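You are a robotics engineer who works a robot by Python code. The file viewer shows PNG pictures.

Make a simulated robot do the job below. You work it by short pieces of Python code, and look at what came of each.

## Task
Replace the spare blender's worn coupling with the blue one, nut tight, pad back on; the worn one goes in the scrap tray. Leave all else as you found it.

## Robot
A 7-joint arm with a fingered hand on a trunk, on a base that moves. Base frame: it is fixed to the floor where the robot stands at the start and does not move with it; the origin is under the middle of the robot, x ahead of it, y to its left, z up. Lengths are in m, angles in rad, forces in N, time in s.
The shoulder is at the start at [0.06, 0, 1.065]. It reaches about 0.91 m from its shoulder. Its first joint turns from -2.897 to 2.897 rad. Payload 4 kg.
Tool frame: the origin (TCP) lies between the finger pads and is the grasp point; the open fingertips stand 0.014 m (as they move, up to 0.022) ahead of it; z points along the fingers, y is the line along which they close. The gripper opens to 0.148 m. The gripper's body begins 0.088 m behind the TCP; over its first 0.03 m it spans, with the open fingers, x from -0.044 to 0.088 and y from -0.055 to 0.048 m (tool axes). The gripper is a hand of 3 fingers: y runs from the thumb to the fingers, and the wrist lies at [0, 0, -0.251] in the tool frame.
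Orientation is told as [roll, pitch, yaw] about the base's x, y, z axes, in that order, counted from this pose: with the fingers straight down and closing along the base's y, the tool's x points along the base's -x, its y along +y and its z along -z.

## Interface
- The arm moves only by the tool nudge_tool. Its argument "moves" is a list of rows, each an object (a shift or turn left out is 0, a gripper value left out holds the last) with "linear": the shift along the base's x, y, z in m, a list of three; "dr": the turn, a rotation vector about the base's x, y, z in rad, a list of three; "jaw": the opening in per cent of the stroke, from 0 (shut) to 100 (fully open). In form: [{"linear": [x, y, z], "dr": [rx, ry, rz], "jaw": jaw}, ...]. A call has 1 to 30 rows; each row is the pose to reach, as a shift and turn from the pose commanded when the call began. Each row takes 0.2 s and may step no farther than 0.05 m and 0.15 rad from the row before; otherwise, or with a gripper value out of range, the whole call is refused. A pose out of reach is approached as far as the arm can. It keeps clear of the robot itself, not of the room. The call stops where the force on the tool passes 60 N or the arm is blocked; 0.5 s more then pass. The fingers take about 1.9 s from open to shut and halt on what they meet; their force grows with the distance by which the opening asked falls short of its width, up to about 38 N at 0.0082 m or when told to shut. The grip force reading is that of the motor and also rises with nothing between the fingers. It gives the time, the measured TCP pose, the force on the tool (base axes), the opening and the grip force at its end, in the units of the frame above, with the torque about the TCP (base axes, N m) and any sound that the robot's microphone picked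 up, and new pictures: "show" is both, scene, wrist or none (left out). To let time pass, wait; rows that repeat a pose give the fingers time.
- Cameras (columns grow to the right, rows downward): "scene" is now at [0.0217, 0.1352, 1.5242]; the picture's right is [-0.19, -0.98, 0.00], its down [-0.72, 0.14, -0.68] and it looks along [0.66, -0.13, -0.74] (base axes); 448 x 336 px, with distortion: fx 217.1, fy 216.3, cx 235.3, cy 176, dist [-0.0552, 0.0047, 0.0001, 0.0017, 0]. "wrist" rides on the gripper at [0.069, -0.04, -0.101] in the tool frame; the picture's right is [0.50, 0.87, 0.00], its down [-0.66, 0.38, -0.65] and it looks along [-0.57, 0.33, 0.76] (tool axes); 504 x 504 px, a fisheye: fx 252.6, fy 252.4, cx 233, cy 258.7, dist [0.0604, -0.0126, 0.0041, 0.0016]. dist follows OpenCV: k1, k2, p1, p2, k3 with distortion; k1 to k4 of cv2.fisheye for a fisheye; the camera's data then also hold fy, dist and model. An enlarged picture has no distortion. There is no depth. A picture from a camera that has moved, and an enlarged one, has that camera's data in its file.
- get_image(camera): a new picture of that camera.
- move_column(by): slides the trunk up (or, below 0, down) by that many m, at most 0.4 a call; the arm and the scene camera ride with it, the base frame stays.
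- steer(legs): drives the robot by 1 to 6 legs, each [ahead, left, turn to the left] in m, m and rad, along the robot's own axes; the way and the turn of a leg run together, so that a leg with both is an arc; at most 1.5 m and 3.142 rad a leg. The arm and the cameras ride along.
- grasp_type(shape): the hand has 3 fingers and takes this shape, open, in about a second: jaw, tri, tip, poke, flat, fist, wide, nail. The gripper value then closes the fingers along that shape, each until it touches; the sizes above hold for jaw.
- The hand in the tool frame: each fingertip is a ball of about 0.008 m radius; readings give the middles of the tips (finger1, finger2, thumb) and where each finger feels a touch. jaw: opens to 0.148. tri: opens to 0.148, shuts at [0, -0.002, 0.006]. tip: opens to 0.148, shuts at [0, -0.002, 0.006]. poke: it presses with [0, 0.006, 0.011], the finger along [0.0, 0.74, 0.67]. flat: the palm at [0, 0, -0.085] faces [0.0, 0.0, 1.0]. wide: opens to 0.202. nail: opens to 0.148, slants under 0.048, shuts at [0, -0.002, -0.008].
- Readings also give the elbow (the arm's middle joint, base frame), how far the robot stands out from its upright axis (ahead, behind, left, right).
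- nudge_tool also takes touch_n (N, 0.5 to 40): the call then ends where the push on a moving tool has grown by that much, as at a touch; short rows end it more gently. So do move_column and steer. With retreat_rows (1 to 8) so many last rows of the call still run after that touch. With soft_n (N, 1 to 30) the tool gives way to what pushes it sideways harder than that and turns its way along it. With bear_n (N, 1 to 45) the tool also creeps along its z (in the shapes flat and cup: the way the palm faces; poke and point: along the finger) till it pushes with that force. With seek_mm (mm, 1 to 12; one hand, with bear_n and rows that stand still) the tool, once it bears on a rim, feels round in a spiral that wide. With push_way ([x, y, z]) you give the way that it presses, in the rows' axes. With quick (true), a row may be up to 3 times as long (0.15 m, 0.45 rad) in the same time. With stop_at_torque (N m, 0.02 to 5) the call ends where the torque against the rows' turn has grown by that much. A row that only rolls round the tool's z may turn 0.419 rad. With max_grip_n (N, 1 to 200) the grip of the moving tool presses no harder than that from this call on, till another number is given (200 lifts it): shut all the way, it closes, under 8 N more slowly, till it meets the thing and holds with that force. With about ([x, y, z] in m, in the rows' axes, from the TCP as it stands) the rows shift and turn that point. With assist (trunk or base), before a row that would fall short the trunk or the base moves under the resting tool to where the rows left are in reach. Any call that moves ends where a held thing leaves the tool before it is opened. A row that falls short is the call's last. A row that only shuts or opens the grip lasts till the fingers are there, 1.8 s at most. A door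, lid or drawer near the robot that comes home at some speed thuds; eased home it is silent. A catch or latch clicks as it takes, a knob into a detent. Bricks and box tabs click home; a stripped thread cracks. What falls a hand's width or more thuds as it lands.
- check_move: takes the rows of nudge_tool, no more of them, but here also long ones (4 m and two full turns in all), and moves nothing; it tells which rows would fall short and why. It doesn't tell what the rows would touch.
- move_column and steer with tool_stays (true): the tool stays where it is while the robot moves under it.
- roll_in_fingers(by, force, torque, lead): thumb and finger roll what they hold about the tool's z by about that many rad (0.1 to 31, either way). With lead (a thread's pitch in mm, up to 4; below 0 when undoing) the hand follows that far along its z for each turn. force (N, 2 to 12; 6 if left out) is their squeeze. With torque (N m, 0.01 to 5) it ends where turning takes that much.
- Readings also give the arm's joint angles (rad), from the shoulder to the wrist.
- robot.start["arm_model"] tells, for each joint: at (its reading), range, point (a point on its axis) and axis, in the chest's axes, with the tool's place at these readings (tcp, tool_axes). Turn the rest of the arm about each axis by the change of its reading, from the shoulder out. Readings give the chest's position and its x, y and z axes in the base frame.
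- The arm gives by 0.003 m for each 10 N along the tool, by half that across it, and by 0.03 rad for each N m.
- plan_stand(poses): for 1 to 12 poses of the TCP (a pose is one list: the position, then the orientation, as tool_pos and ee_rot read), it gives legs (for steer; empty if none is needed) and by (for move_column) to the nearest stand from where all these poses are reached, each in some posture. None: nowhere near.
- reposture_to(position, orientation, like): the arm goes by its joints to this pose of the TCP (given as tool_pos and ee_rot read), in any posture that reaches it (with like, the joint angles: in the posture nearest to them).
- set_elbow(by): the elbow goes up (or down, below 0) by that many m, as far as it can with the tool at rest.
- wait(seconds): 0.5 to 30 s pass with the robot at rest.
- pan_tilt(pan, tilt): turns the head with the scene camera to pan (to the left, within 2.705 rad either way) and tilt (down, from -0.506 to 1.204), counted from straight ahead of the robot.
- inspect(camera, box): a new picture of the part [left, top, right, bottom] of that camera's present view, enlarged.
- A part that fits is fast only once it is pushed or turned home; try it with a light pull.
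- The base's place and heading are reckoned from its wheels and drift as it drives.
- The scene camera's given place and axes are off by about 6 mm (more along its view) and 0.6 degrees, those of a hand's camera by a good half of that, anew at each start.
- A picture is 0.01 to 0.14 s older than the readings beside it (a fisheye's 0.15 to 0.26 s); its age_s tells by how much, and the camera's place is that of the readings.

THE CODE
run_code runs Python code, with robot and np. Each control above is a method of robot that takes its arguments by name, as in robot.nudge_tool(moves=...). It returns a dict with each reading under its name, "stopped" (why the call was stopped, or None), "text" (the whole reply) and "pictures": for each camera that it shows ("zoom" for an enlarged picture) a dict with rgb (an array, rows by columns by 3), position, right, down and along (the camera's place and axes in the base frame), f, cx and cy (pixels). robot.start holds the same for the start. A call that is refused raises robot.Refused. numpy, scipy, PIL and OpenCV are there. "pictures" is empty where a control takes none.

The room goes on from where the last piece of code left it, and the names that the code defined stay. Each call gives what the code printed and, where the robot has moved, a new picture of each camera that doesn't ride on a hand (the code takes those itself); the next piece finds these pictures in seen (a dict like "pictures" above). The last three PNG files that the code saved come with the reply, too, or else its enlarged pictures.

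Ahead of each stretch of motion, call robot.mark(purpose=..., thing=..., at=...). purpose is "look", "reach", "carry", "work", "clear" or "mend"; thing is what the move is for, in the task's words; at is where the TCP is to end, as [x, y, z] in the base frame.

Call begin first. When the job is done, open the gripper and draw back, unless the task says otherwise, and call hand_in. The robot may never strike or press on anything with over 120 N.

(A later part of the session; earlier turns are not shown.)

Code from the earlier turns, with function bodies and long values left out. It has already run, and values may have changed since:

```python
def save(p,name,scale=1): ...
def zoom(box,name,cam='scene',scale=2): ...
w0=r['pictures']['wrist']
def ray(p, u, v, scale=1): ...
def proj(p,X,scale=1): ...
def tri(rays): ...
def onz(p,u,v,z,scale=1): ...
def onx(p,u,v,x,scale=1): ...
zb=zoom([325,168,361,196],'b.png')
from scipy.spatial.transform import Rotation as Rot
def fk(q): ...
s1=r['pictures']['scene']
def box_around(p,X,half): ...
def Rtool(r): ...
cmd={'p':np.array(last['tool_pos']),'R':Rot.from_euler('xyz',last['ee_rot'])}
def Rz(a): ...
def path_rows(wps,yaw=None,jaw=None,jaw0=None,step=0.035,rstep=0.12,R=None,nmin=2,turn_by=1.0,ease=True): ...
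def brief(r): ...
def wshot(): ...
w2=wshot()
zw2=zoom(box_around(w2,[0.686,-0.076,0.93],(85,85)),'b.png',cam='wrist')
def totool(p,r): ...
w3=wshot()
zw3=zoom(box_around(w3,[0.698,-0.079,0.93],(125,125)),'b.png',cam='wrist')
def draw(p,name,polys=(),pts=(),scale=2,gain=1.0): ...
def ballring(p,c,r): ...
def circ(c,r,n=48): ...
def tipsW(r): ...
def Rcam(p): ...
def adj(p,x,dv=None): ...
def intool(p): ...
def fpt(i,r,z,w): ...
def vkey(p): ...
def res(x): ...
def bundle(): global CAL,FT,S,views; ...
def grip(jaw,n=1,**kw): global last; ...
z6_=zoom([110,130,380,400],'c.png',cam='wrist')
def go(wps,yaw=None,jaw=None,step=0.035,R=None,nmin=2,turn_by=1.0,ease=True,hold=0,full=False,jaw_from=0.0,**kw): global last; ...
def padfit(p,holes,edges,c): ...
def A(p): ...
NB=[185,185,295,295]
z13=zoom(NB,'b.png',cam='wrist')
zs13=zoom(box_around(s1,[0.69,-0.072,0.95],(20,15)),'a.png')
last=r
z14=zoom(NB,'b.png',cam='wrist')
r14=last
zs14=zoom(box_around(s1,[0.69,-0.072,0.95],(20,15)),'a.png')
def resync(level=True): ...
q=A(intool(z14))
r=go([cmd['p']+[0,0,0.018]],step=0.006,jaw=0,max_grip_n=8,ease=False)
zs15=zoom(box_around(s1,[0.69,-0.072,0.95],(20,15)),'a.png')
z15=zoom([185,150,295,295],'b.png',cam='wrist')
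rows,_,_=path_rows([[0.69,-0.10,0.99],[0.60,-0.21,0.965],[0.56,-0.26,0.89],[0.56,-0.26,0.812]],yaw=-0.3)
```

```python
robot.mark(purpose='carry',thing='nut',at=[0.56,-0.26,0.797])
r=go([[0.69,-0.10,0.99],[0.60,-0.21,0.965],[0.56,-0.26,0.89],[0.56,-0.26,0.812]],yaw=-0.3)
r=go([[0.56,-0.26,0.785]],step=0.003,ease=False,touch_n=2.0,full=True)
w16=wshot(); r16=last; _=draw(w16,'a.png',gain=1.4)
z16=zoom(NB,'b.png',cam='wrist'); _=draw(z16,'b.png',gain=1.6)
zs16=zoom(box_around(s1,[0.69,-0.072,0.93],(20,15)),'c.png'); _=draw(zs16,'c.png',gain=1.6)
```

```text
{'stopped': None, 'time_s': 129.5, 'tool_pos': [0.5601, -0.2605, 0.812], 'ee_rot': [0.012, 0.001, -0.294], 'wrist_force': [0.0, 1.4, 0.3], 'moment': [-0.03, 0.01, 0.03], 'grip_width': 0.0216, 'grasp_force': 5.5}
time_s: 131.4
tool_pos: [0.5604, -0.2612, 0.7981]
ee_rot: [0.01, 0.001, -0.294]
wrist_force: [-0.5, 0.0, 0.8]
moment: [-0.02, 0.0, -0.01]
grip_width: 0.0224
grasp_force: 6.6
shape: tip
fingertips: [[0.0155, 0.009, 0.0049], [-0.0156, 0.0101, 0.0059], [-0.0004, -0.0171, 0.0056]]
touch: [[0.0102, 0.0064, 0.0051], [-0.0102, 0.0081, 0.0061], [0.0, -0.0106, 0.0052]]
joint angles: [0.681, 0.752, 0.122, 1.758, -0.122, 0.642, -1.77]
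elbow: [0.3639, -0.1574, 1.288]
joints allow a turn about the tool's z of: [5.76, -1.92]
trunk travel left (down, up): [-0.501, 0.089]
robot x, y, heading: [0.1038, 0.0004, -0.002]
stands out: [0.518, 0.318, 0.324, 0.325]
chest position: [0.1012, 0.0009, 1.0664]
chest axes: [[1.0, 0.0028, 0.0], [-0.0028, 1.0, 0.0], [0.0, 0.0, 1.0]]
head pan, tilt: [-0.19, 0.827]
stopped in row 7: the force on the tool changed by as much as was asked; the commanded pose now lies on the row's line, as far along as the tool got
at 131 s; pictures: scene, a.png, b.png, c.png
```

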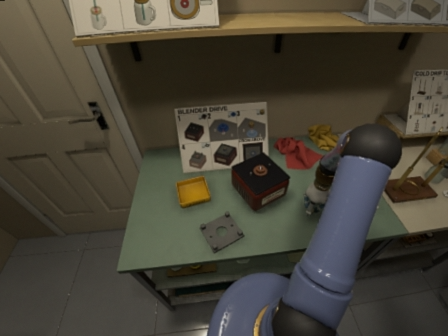

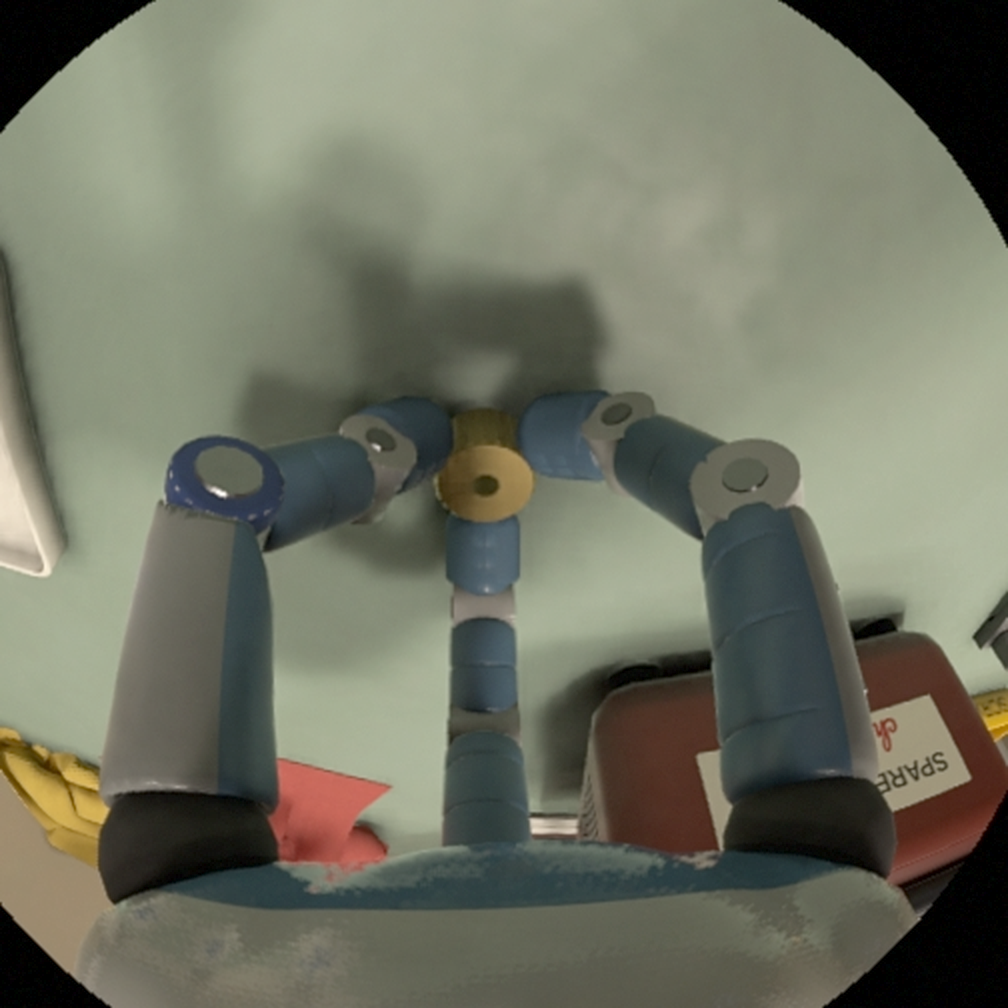

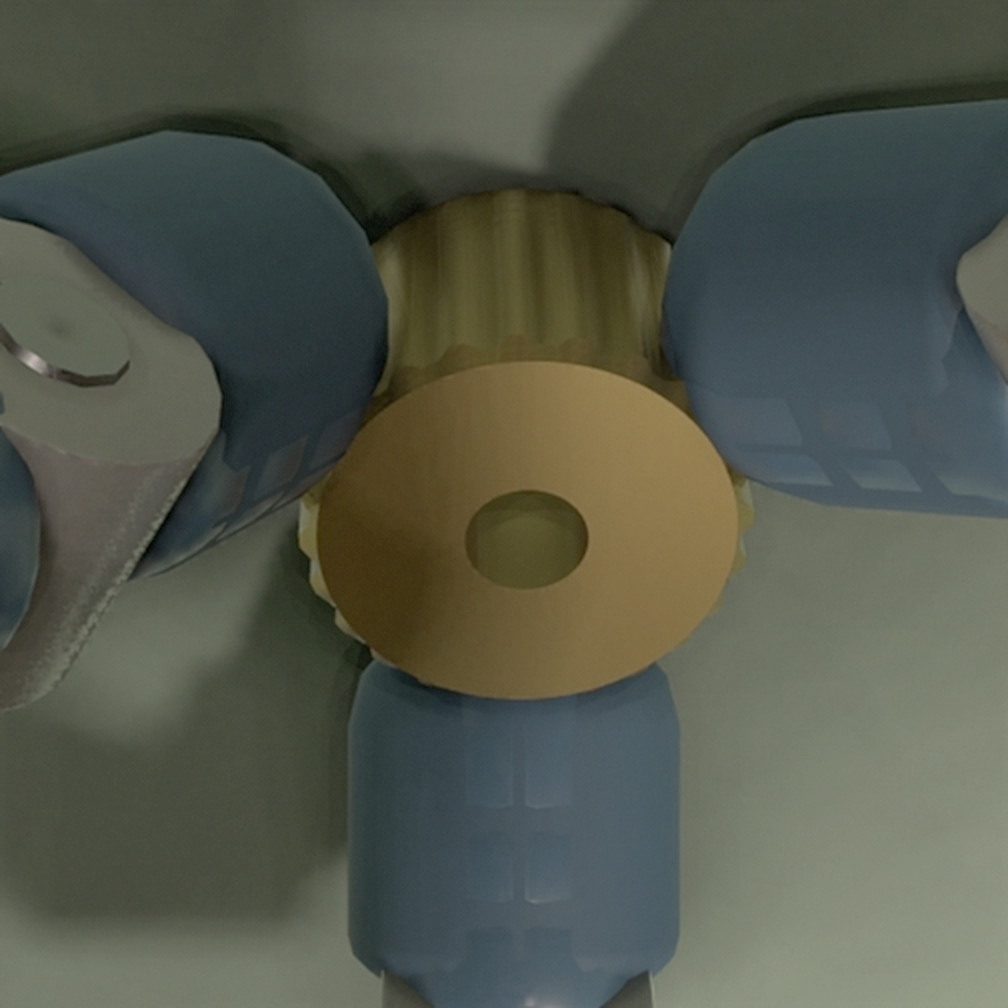

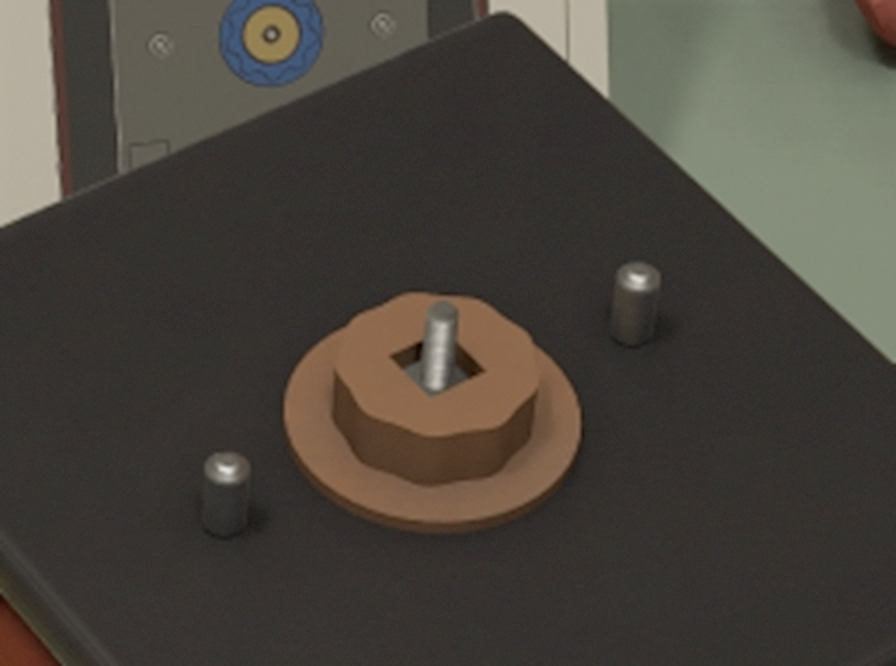

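```python
def sqyaw(pts):
    a=[np.arctan2(*(pts[(i+1)%len(pts)]-pts[i])[1::-1]) for i in range(len(pts) if len(pts)==4 else len(pts)-1)]
    return np.degrees(np.angle(np.mean(np.exp(4j*np.array(a))))/4), np.round(np.degrees(a),1), np.round([np.linalg.norm(pts[(i+1)%len(pts)]-pts[i]) for i in range(len(a))],4)
print('worn',sqyaw([onz(zs16,*uv,0.930,2) for uv in [(389,356),(432,396),(487,370)]]))
print('worn wrist',sqyaw([onz(A(z15),*uv,0.930,2) for uv in [(432,415),(434,319),(576,326),(569,404)]][:3]))
print('blue',sqyaw([onz(zb,*uv,0.80,2) for uv in [(421,276),(484,268),(514,315),(452,323)]]), onz(zb,468,296,0.80,2))
NUTDOWN={'cmd':cmd['p'].copy(),'r':r16}
cmd['R']=Rot.from_euler('xyz',[0.010,0.001,-0.296])
robot.mark(purpose='clear',thing='nut',at=[0.56,-0.26,0.84])
r=grip(30,1); brief(r)
z17=zoom(NB,'b.png',cam='wrist'); _=draw(z17,'b.png',gain=1.6); r17=last
robot.mark(purpose='reach',thing='worn coupling',at=[0.7063,-0.0762,0.9325])
r=go([[0.56,-0.26,0.85],[0.58,-0.235,0.94],[0.66,-0.135,0.985],[0.7063,-0.0765,0.968]],yaw=-0.157,jaw=35,jaw_from=0.4,full=True)
w18=wshot(); r18=last; _=draw(w18,'a.png',gain=1.4)
z18=zoom(box_around(A(w18),[0.7063,-0.076,0.928],(48,48)),'c.png',cam='wrist'); _=draw(A(z18),'c.png',[],[[0.7063,-0.076,0.930]],gain=1.5)
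```

```text
worn (np.float64(22.652794095931498), array([-156. ,  -68.7]), array([0.0119, 0.0119]))
worn wrist (np.float64(22.352201516041987), array([ -66.8, -158.5]), array([0.0098, 0.0131]))
blue (np.float64(-2.2183909656321745), array([-91.8, 176.6,  88.3,  -2. ]), array([0.0129, 0.0121, 0.0126, 0.0121])) [ 0.5555 -0.465   0.8   ]
{'stopped': None, 'time_s': 132.8, 'tool_pos': [0.5605, -0.2612, 0.7979], 'ee_rot': [0.01, 0.001, -0.294], 'wrist_force': [0.3, -0.1, -0.5], 'moment': [-0.01, -0.02, -0.01], 'grip_width': 0.0449, 'grasp_force': 0.0}
time_s: 136.2
tool_pos: [0.707, -0.0763, 0.9693]
ee_rot: [-0.002, 0.002, -0.16]
wrist_force: [-0.9, -0.1, -0.3]
moment: [0.0, 0.01, 0.0]
grip_width: 0.051
grasp_force: 0.1
shape: tip
fingertips: [[0.0285, 0.0168, 0.0058], [-0.0296, 0.0175, 0.0056], [0.0005, -0.0337, 0.0052]]
joint angles: [0.286, 0.679, 0.241, 1.288, -0.166, 1.196, -1.443]
elbow: [0.3916, -0.0568, 1.3051]
joints allow a turn about the tool's z of: [5.061, -1.92]
trunk travel left (down, up): [-0.501, 0.089]
robot x, y, heading: [0.1038, 0.0004, -0.002]
stands out: [0.675, 0.318, 0.324, 0.261]
chest position: [0.1014, 0.001, 1.0664]
chest axes: [[1.0, 0.0028, -0.0002], [-0.0028, 1.0, -0.0001], [0.0002, 0.0001, 1.0]]
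head pan, tilt: [-0.19, 0.827]
at 136 s; pictures: scene, b.png, a.png, c.png
```

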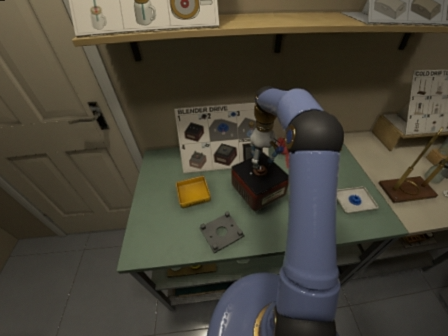

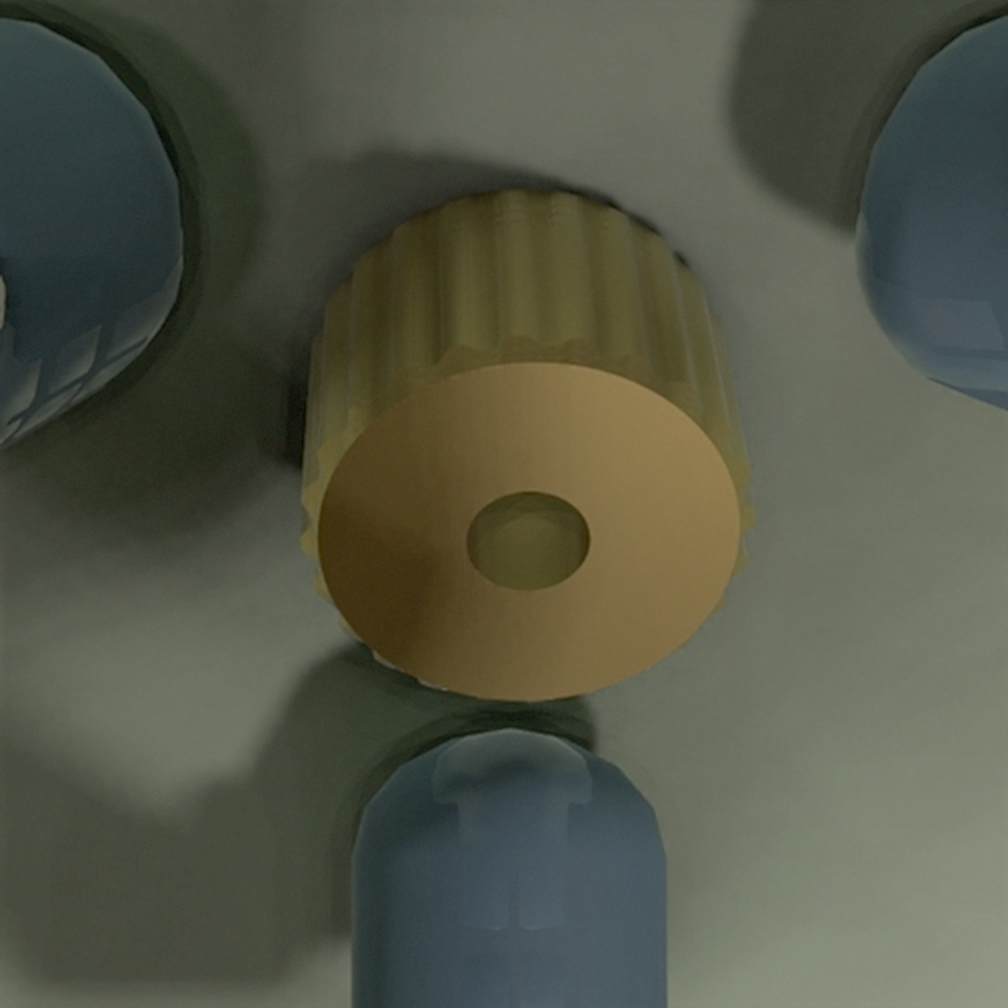

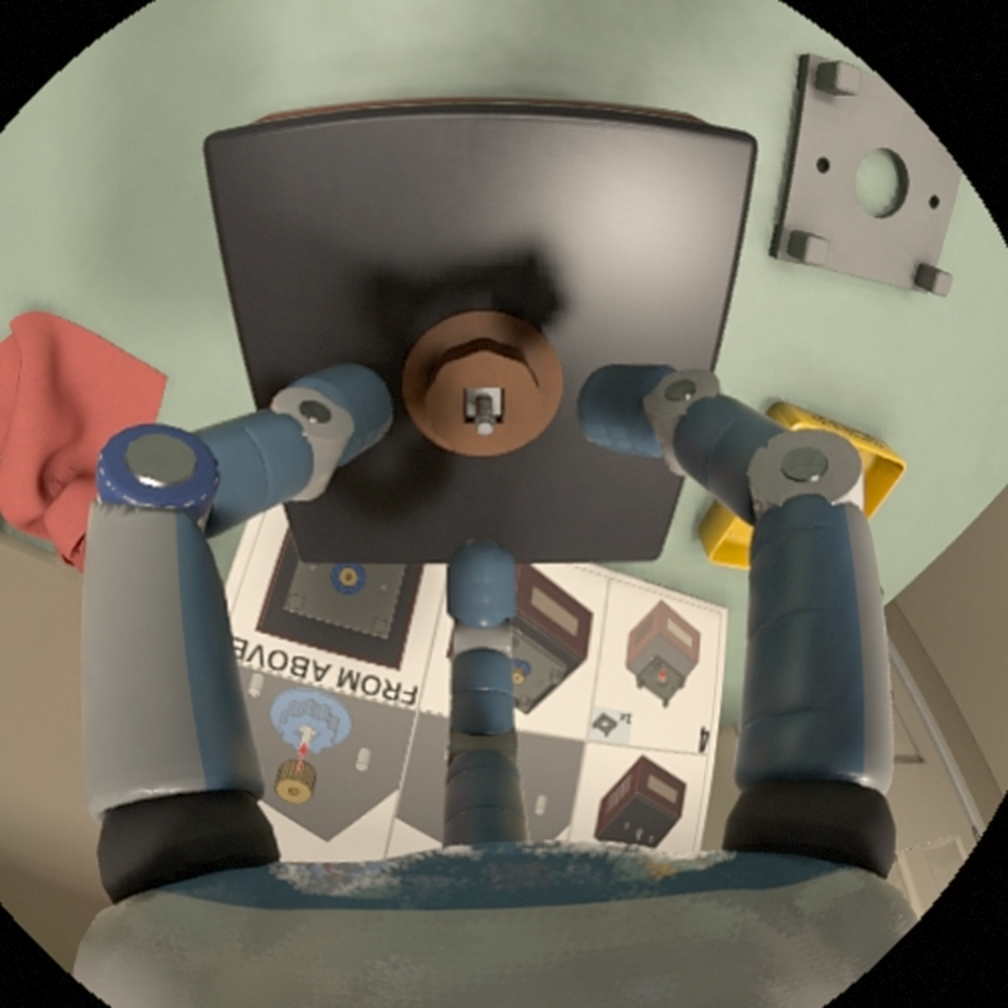

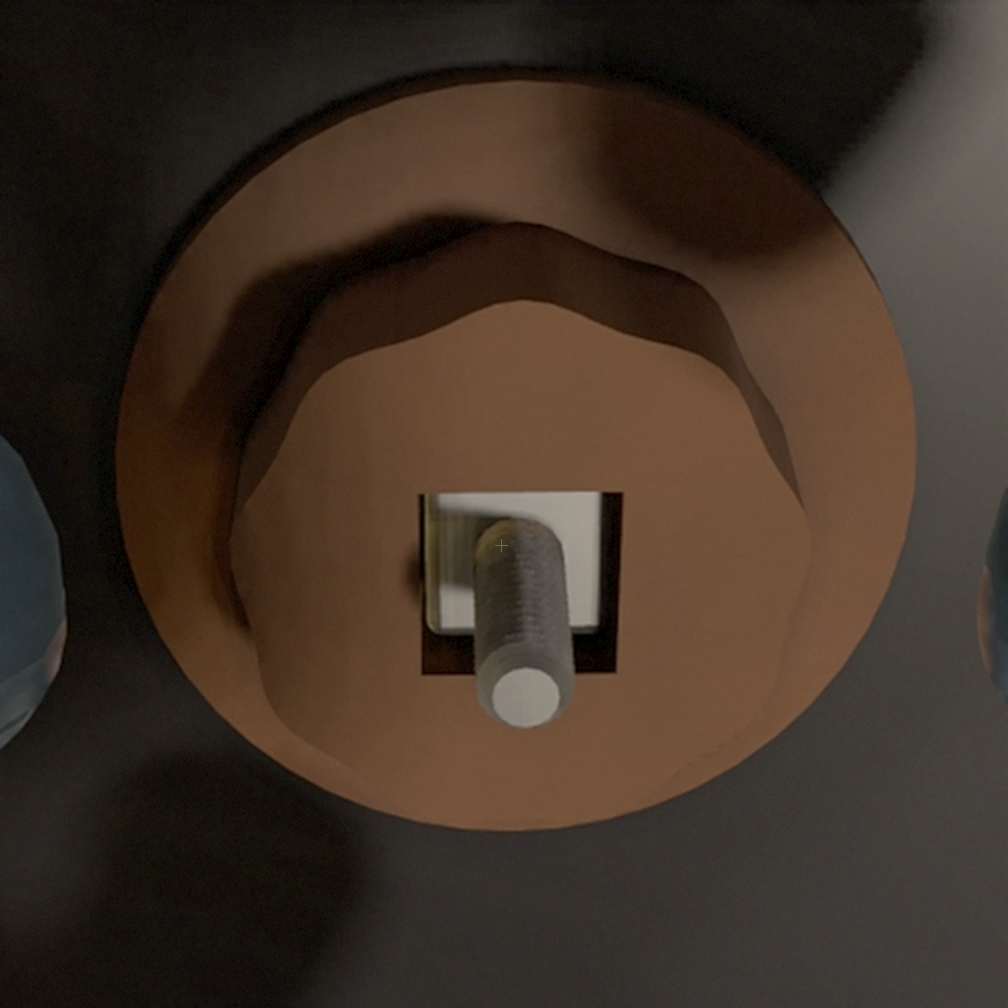

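```python
q=A(z18); qt=A(intool(z18))
for z in (0.928,0.930,0.932):
    c=[onz(q,*uv,z,2) for uv in [(417,493),(624,491),(616,673),(422,675)]]; print(z,np.mean(c,0),sqyaw(c))
for z in (0.940,0.942,0.944): print('stud',onz(q,526,697,z,2))
for z in (0.924,0.926,0.928):
    c=[onz(q,*uv,z,2) for uv in [(425,495),(601,493),(599,635),(428,636)]]; print('shaft',z,c[2:],sqyaw(c))
c=[onz(qt,*uv,0.039,2) for uv in [(417,493),(624,491),(616,673),(422,675)]]; print('tool',np.mean(c,0),sqyaw(c))
# nut in hand as a check on the camera
qn=A(intool(z16))
for z in (-0.001,0,0.001): print(z,onz(qn,527,539,z,2),np.linalg.norm(onz(qn,317,535,z,2)-onz(qn,738,530,z,2))/2, np.linalg.norm((onz(qn,527,189,z+0.017,2)-onz(qn,527,539,z,2))[:2]))
print(np.mean(r16['touch'],0),np.mean(r16['fingertips'],0),np.mean(r14['touch'],0))
```

```text
0.928 [ 0.7094 -0.0735  0.928 ] (np.float64(21.642289311453354), array([ 111.5,   21.4,  -68.4, -157.9]), array([0.0128, 0.0127, 0.0126, 0.0127]))
0.93 [ 0.7084 -0.0739  0.93  ] (np.float64(21.64228931145329), array([ 111.5,   21.4,  -68.4, -157.9]), array([0.0126, 0.0125, 0.0124, 0.0125]))
0.932 [ 0.7075 -0.0744  0.932 ] (np.float64(21.642289311453304), array([ 111.5,   21.4,  -68.4, -157.9]), array([0.0124, 0.0123, 0.0123, 0.0124]))
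stud [ 0.7104 -0.073   0.94  ]
stud [ 0.7093 -0.0735  0.942 ]
stud [ 0.7082 -0.074   0.944 ]
shaft 0.924 [array([ 0.7128, -0.0663,  0.924 ]), array([ 0.7169, -0.0768,  0.924 ])] (np.float64(21.854076787723272), array([ 111.6,   22.7,  -68.7, -158.1]), array([0.0112, 0.0101, 0.0113, 0.01  ]))
shaft 0.926 [array([ 0.7118, -0.0668,  0.926 ]), array([ 0.7158, -0.0772,  0.926 ])] (np.float64(21.854076787723308), array([ 111.6,   22.7,  -68.7, -158.1]), array([0.011 , 0.0099, 0.0111, 0.0099]))
shaft 0.928 [array([ 0.7108, -0.0674,  0.928 ]), array([ 0.7148, -0.0776,  0.928 ])] (np.float64(21.85407678772345), array([ 111.6,   22.7,  -68.7, -158.1]), array([0.0109, 0.0098, 0.011 , 0.0097]))
tool [-0.0007  0.0021  0.039 ] (np.float64(-30.726775387713054), array([  59.5,  149.4, -120.6,  -31.2]), array([0.0126, 0.0126, 0.0124, 0.0126]))
-0.001 [-0.0013  0.0017 -0.001 ] 0.011617616164461341 0.012344451857746078
0 [-0.002   0.0021 -0.    ] 0.011735458599266821 0.012562085046078211
0.001 [-0.0026  0.0025  0.001 ] 0.011853301034072297 0.012779725010469156
[0.     0.0013 0.0055] [-0.0002  0.0007  0.0055] [-0.0002  0.0007  0.0057]
at 136 s; pictures: none, as the robot has not moved
```

```python
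SHAFT_YAW=np.radians(21.6)
robot.mark(purpose='reach',thing='worn coupling',at=[0.7063,-0.0756,0.933])
r=go([[0.7063,-0.0756,0.941]],step=0.012)
r=go([[0.7063,-0.0756,0.9325]],step=0.003,ease=False,touch_n=2.0)
CB=[165,150,325,310]
z19=zoom(CB,'a.png',cam='wrist'); _=draw(z19,'a.png',gain=1.6); r19=last
r=grip(0,2,max_grip_n=10); print(r['text'])
z20=zoom(CB,'b.png',cam='wrist'); _=draw(z20,'b.png',gain=1.6); r20=last
zs20=zoom(box_around(s1,[0.69,-0.072,0.94],(20,15)),'c.png'); _=draw(zs20,'c.png',gain=1.6)
```

```text
{'stopped': None, 'time_s': 137.2, 'tool_pos': [0.7064, -0.0761, 0.9407], 'ee_rot': [-0.002, 0.0, -0.16], 'wrist_force': [-0.1, 1.1, 0.4], 'moment': [0.01, 0.0, -0.01], 'grip_width': 0.051, 'grasp_force': 0.2}
{'stopped': None, 'time_s': 138.2, 'tool_pos': [0.7073, -0.0761, 0.9312], 'ee_rot': [-0.002, 0.0, -0.158], 'wrist_force': [0.0, 1.0, 0.1], 'moment': [-0.03, 0.0, 0.05], 'grip_width': 0.051, 'grasp_force': 0.0}
time_s: 139.6
tool_pos: [0.7071, -0.0762, 0.9314]
ee_rot: [-0.002, 0.0, -0.158]
wrist_force: [-0.9, -0.2, 0.6]
mean force: [-0.03, -0.34, 0.18]
moment: [0.01, -0.01, -0.01]
grip_width: 0.0329
grasp_force: 9.8
shape: tip
fingertips: [[0.0211, 0.0117, 0.0062], [-0.0196, 0.012, 0.0057], [0.0004, -0.0244, 0.0059]]
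touch: [[0.0162, 0.0102, 0.0061], [-0.0158, 0.0086, 0.006], [0.0001, -0.019, 0.0068]]
joint angles: [0.286, 0.714, 0.234, 1.344, -0.175, 1.103, -1.438]
elbow: [0.4033, -0.0614, 1.2965]
joints allow a turn about the tool's z of: [5.061, -1.92]
trunk travel left (down, up): [-0.501, 0.089]
robot x, y, heading: [0.1038, 0.0004, -0.002]
stands out: [0.668, 0.318, 0.324, 0.261]
chest position: [0.1012, 0.0009, 1.0664]
chest axes: [[1.0, 0.0028, -0.0001], [-0.0028, 1.0, 0.0], [0.0001, 0.0, 1.0]]
head pan, tilt: [-0.19, 0.827]
at 140 s; pictures: scene, a.png, b.png, c.png
```

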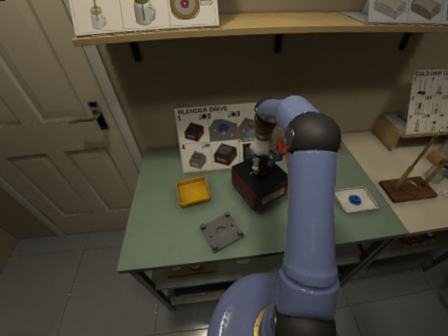

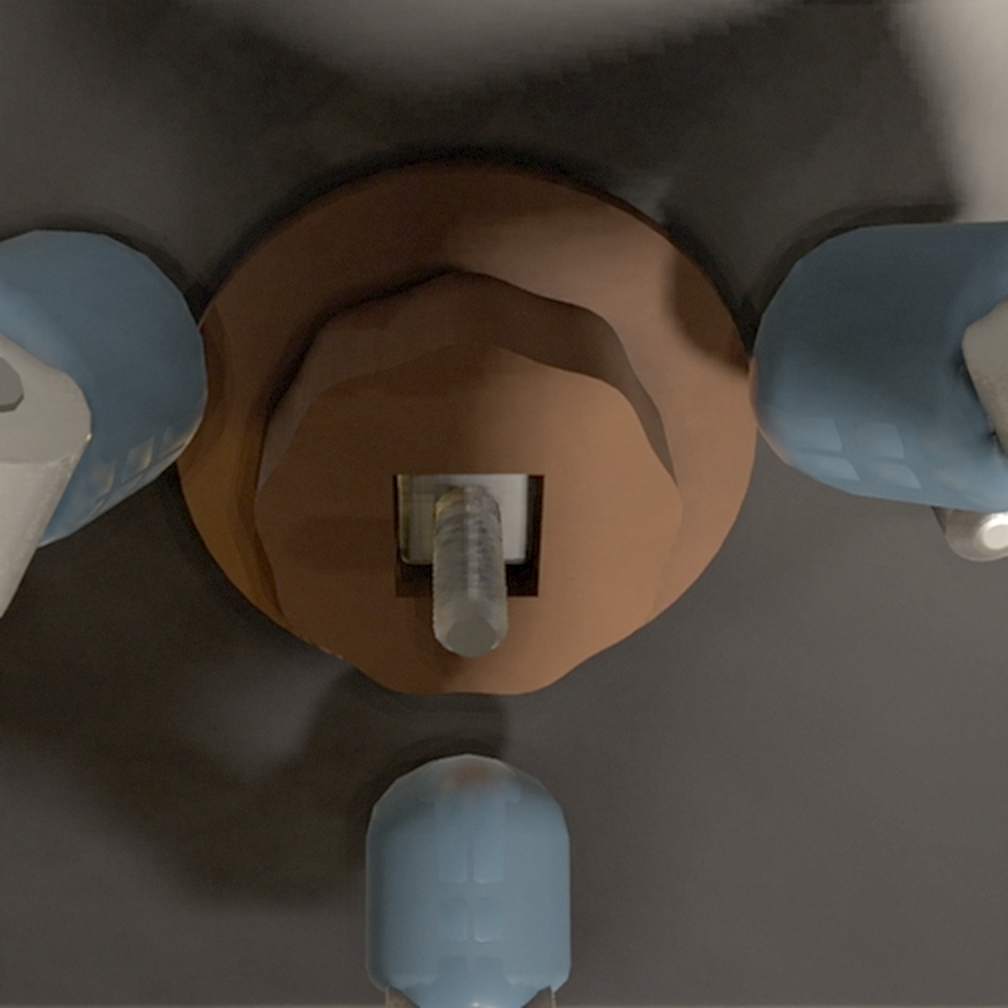

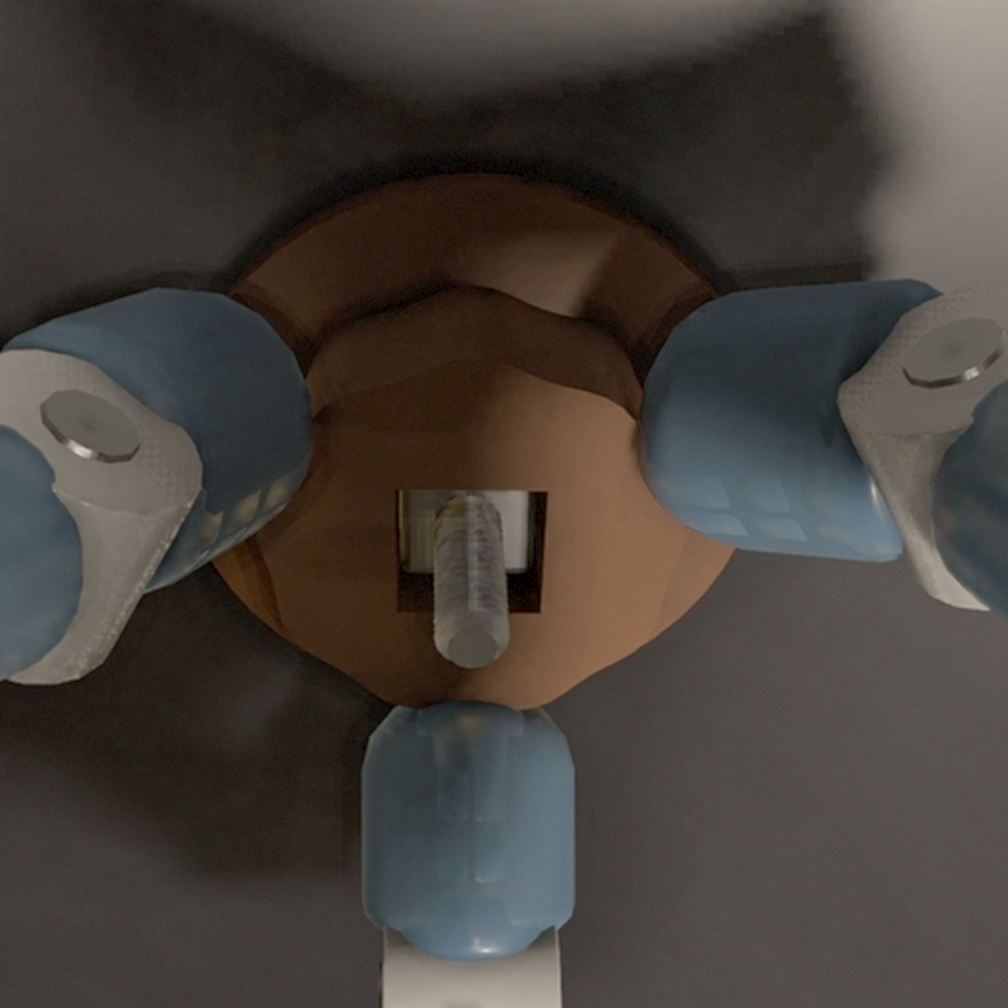

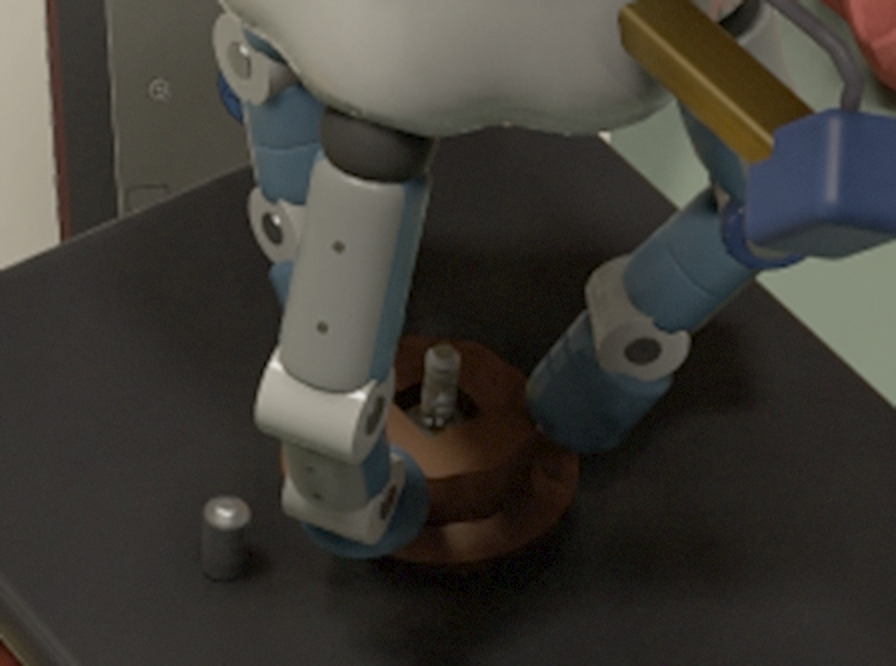

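```python
COUP={'cmd':cmd['p'].copy(),'R':cmd['R'],'r':r20}
TR=[tri([ray(A(zw3),*a,2),ray(A(zw2),*b,2),ray(A(z6_),*c,2)] if b else [ray(A(zw3),*a,2),ray(A(z6_),*c,2)]) for a,b,c in [((620,908),(772,912),None)][:0]]
for a,b,c in [((735,608),(651,613),(598,720)),((622,673),(561,669),(565,752)),((541,622),(481,624),None)]:
    rs=[ray(A(w3),*a,2),ray(A(w2),*b,2)]+([ray(A(w0),*c,2)] if c else []); print(tri(rs))
cs=[onz(A(zw3),*uv,0.815,2) for uv in [(833,778),(968,900),(768,998),(620,908)]]; print(cs,np.mean(cs,0))
robot.mark(purpose='carry',thing='worn coupling',at=[0.735,0.2,0.803])
r=go([cmd['p']+[0,0,0.040]],step=0.005,ease=False,touch_n=6,full=True)
z21=zoom(CB,'b.png',cam='wrist'); _=draw(z21,'b.png',gain=1.6); r21=last
zs21=zoom(box_around(s1,[0.69,-0.072,0.94],(20,15)),'c.png'); _=draw(zs21,'c.png',gain=1.6)
```

```text
(array([0.6726, 0.2543, 0.8185]), [np.float64(0.0016490683212107013), np.float64(0.0002668394044214924), np.float64(0.0014405193800481502)])
(array([0.8002, 0.2882, 0.8124]), [np.float64(0.0010440453966613127), np.float64(0.0011722663881379468), np.float64(0.0021844213056572636)])
(array([0.809 , 0.1491, 0.823 ]), [np.float64(0.0007597992942415615), np.float64(0.0007597992942417134)])
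[array([0.6923, 0.1441, 0.815 ]), array([0.6744, 0.2685, 0.815 ]), array([0.7951, 0.2862, 0.815 ]), array([0.8158, 0.1615, 0.815 ])] [0.7444 0.2151 0.815 ]
time_s: 141.8
tool_pos: [0.7076, -0.0768, 0.9719]
ee_rot: [-0.003, -0.001, -0.159]
wrist_force: [-0.7, 0.3, -0.9]
moment: [-0.04, 0.03, 0.04]
grip_width: 0.0329
grasp_force: 10.1
shape: tip
fingertips: [[0.0211, 0.0117, 0.0062], [-0.0196, 0.012, 0.0057], [0.0001, -0.0246, 0.0061]]
touch: [[0.0156, 0.0102, 0.0052], [-0.0158, 0.0089, 0.0068], [0.0004, -0.019, 0.0061]]
joint angles: [0.288, 0.672, 0.243, 1.29, -0.164, 1.197, -1.445]
elbow: [0.3899, -0.0598, 1.3059]
joints allow a turn about the tool's z of: [5.061, -1.92]
trunk travel left (down, up): [-0.501, 0.089]
robot x, y, heading: [0.1038, 0.0004, -0.002]
stands out: [0.668, 0.318, 0.324, 0.261]
chest position: [0.1013, 0.0009, 1.0664]
chest axes: [[1.0, 0.0028, -0.0001], [-0.0028, 1.0, 0.0], [0.0001, 0.0, 1.0]]
head pan, tilt: [-0.19, 0.827]
at 142 s; pictures: scene, b.png, c.png
```

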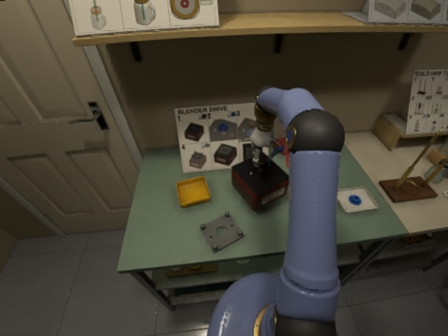

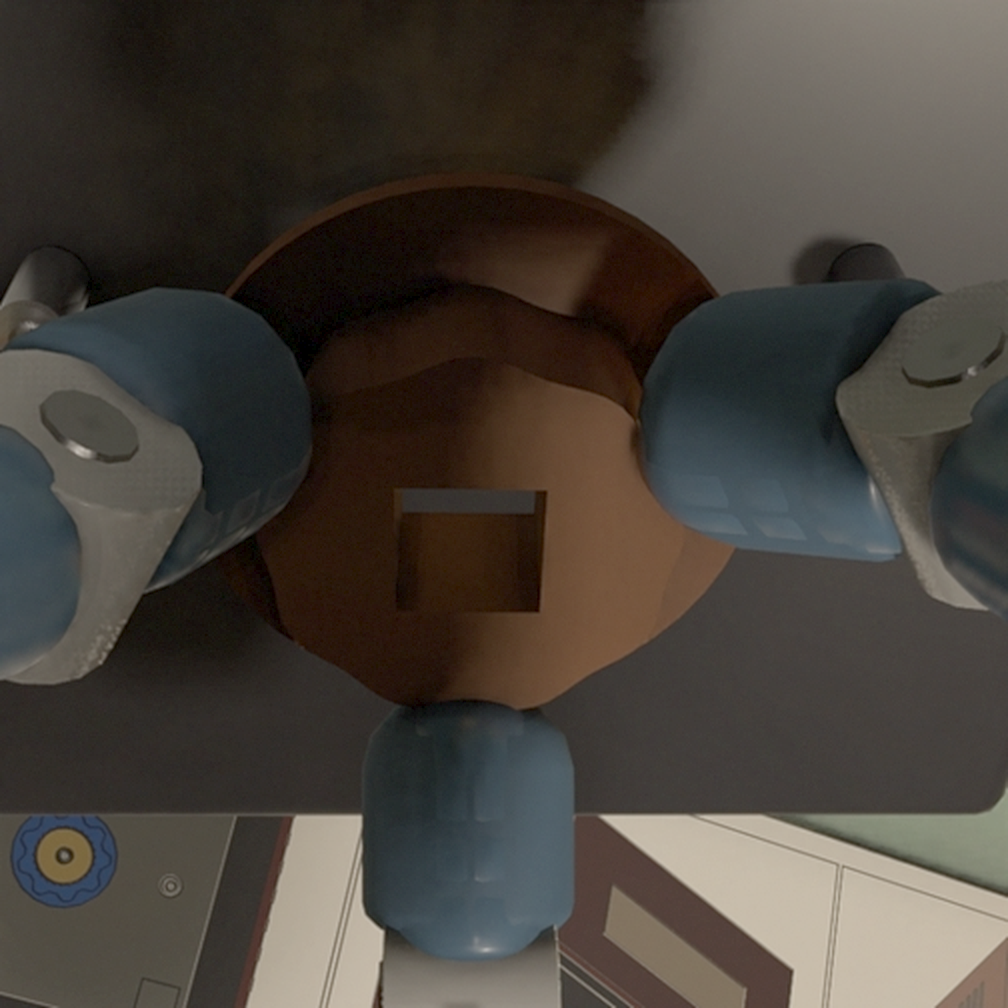

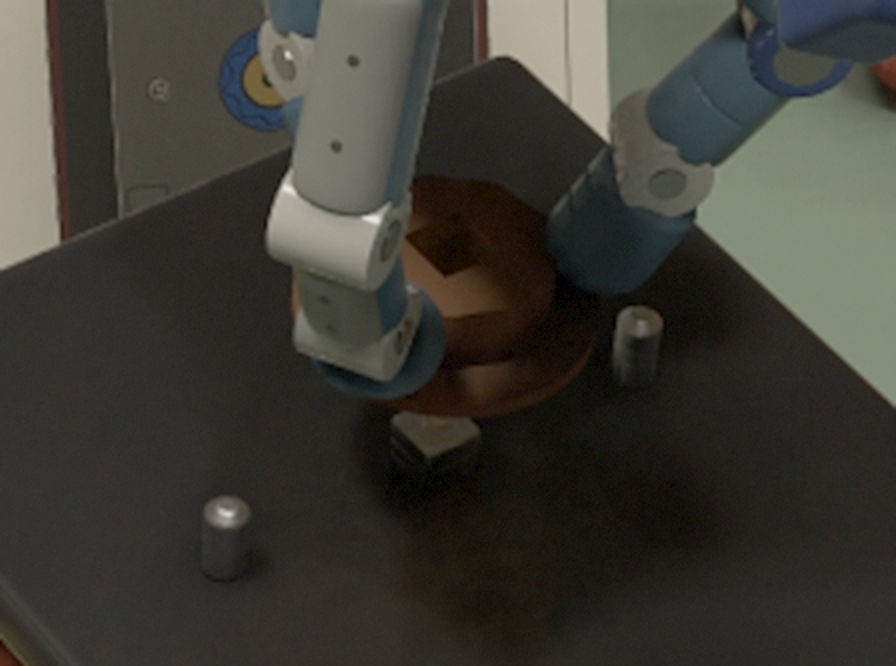

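```python
robot.mark(purpose='carry',thing='worn coupling',at=[0.738,0.214,0.802])
r=go([[0.71,-0.04,0.988],[0.728,0.13,0.965],[0.738,0.208,0.90],[0.738,0.214,0.845]],yaw=-0.12)
w22=wshot(); r22=last
Rt_=Rz(np.radians(8.5)); sq=lambda c,h,R_: np.concatenate([np.linspace(a,b,12) for a,b in zip(*(lambda P:(P,np.roll(P,-1,0)))(np.array(c)+R_.apply([[h,h,0],[-h,h,0],[-h,-h,0],[h,-h,0]])))])
_=draw(A(w22),'a.png',[sq([0.742,0.212,0.816],0.0625,Rt_)],gain=1.3)
zs22=zoom(box_around(s1,[0.69,-0.072,0.93],(20,15)),'c.png'); _=draw(zs22,'c.png',gain=1.6)
zb22=zoom(box_around(s1,[0.5555,-0.465,0.80],(20,15)),'b.png'); _=draw(zb22,'b.png',gain=1.4)
```

```text
{'stopped': None, 'time_s': 145.2, 'tool_pos': [0.7394, 0.2134, 0.8449], 'ee_rot': [0.002, -0.004, -0.127], 'wrist_force': [-0.3, -0.1, 0.2], 'moment': [0.04, -0.01, 0.02], 'grip_width': 0.0329, 'grasp_force': 10.0}
at 145 s; pictures: scene, a.png, c.png, b.png
```

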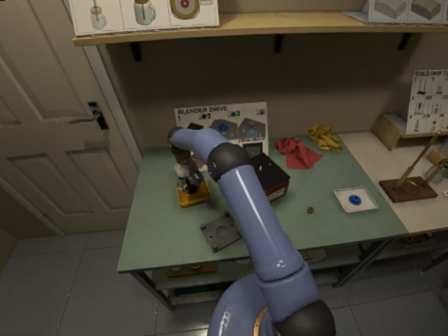

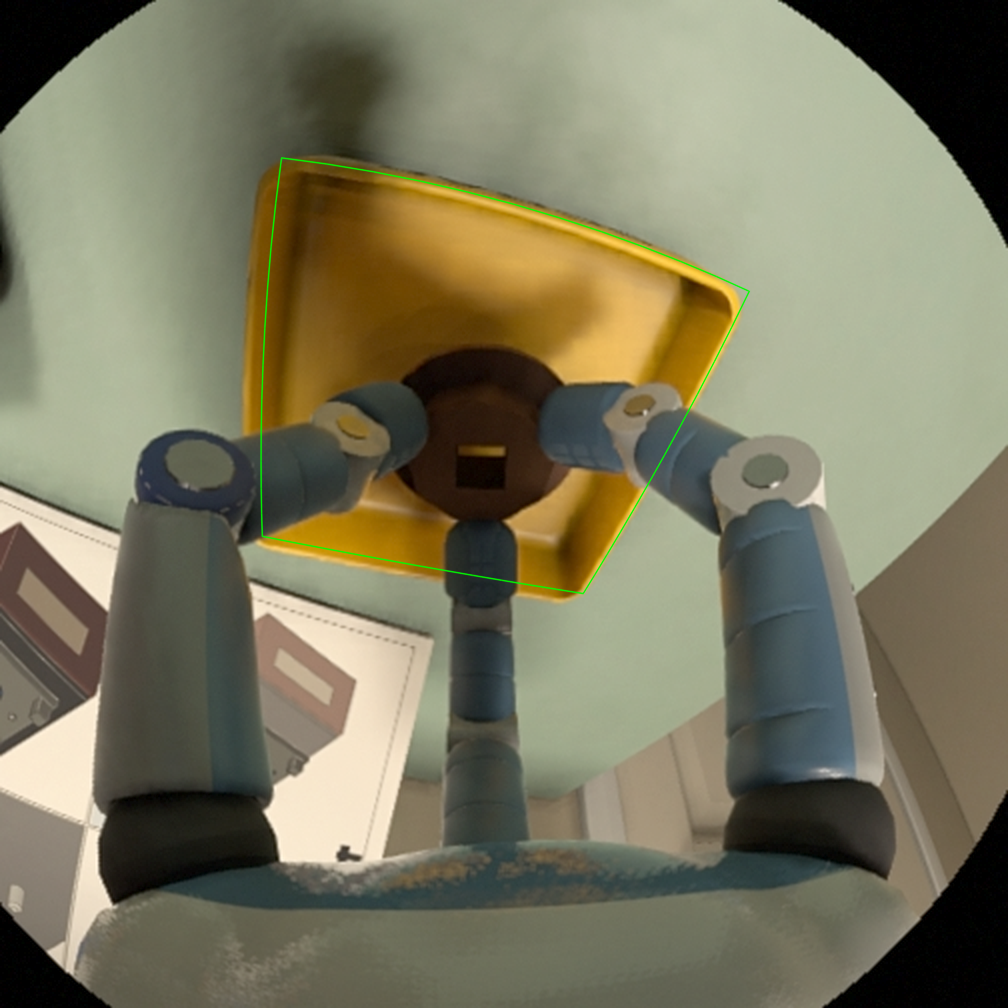

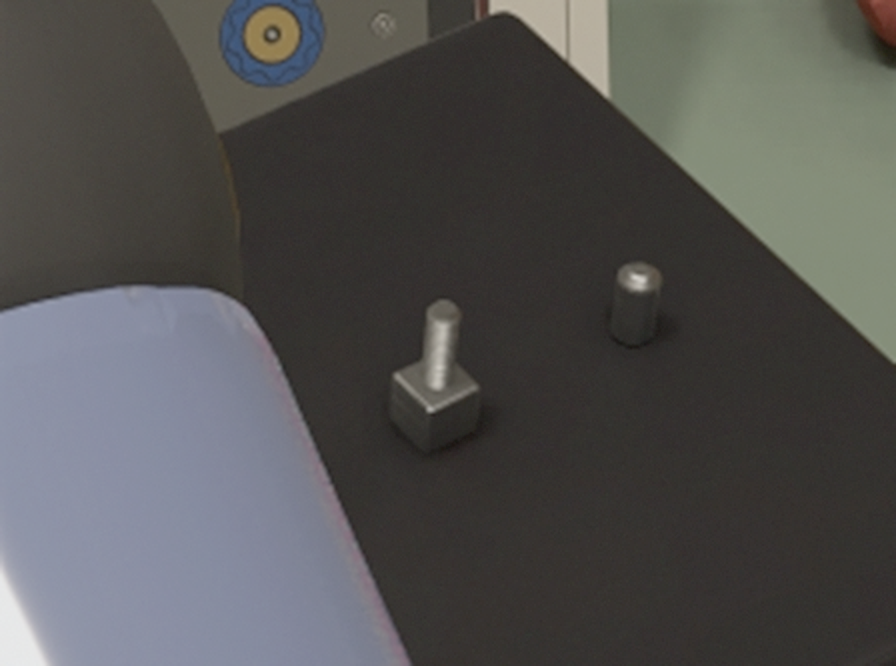

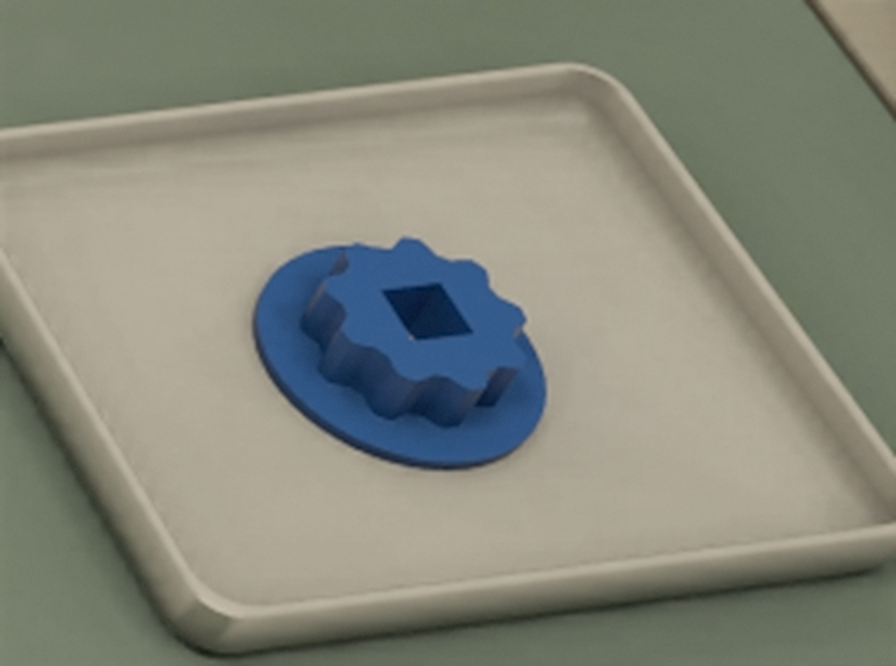

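```python
robot.mark(purpose='carry',thing='worn coupling',at=[0.738,0.212,0.802])
r=go([[0.738,0.212,0.816]],step=0.015)
r=go([[0.738,0.212,0.792]],step=0.003,ease=False,touch_n=2.0,full=True)
if r['stopped'] and r['tool_pos'][2]<0.808:
    robot.mark(purpose='clear',thing='worn coupling',at=[0.738,0.212,0.86])
    r=grip(29,1); brief(r); print(r.get('touch'))
w23=wshot(); r23=last; _=draw(w23,'a.png',gain=1.3)
c=[onz(zb22,*uv,0.80,2) for uv in [(381,291),(441,283),(474,332),(413,340)]]; print(np.mean(c,0),sqyaw(c))
print('nut by scene',onz(seen['scene'],310.3,209.8,0.797))
```

```text
{'stopped': None, 'time_s': 146.2, 'tool_pos': [0.7396, 0.2106, 0.8151], 'ee_rot': [0.002, -0.004, -0.127], 'wrist_force': [0.8, 0.3, -0.4], 'moment': [0.0, 0.04, 0.0], 'grip_width': 0.0339, 'grasp_force': 10.0}
time_s: 147.8
tool_pos: [0.7389, 0.2116, 0.8067]
ee_rot: [0.002, -0.006, -0.127]
wrist_force: [0.3, -0.2, 0.8]
moment: [-0.02, 0.0, 0.01]
grip_width: 0.0343
grasp_force: 10.5
shape: tip
fingertips: [[0.0208, 0.0121, 0.0063], [-0.0196, 0.012, 0.0057], [0.0, -0.0242, 0.0048]]
touch: [[0.0164, 0.0102, 0.0056], [-0.0171, 0.0091, 0.007], [-0.0006, -0.0184, 0.0068]]
joint angles: [-0.236, 1.1, 0.241, 1.016, -0.248, 1.047, -0.97]
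elbow: [0.4644, 0.0808, 1.1891]
joints allow a turn about the tool's z of: [4.363, -2.269]
trunk travel left (down, up): [-0.501, 0.089]
robot x, y, heading: [0.1038, 0.0004, -0.002]
stands out: [0.7, 0.318, 0.324, 0.261]
chest position: [0.1012, 0.001, 1.0664]
chest axes: [[1.0, 0.0028, 0.0], [-0.0028, 1.0, -0.0001], [0.0, 0.0001, 1.0]]
head pan, tilt: [-0.19, 0.827]
stopped in row 5: the force on the tool changed by as much as was asked; the commanded pose now lies on the row's line, as far along as the tool got
{'stopped': None, 'time_s': 149.0, 'tool_pos': [0.7389, 0.2116, 0.8064], 'ee_rot': [0.002, -0.004, -0.127], 'wrist_force': [0.4, 0.0, 0.3], 'moment': [0.01, 0.03, 0.0], 'grip_width': 0.0425, 'grasp_force': 0.0}
None
[ 0.5589 -0.4648  0.8   ] (np.float64(-2.0287412430185983), array([-91.9, 178.1,  87.9,  -2.3]), array([0.0127, 0.012 , 0.0127, 0.012 ]))
nut by scene [ 0.5435 -0.2498  0.797 ]
at 149 s; pictures: scene, a.png
```

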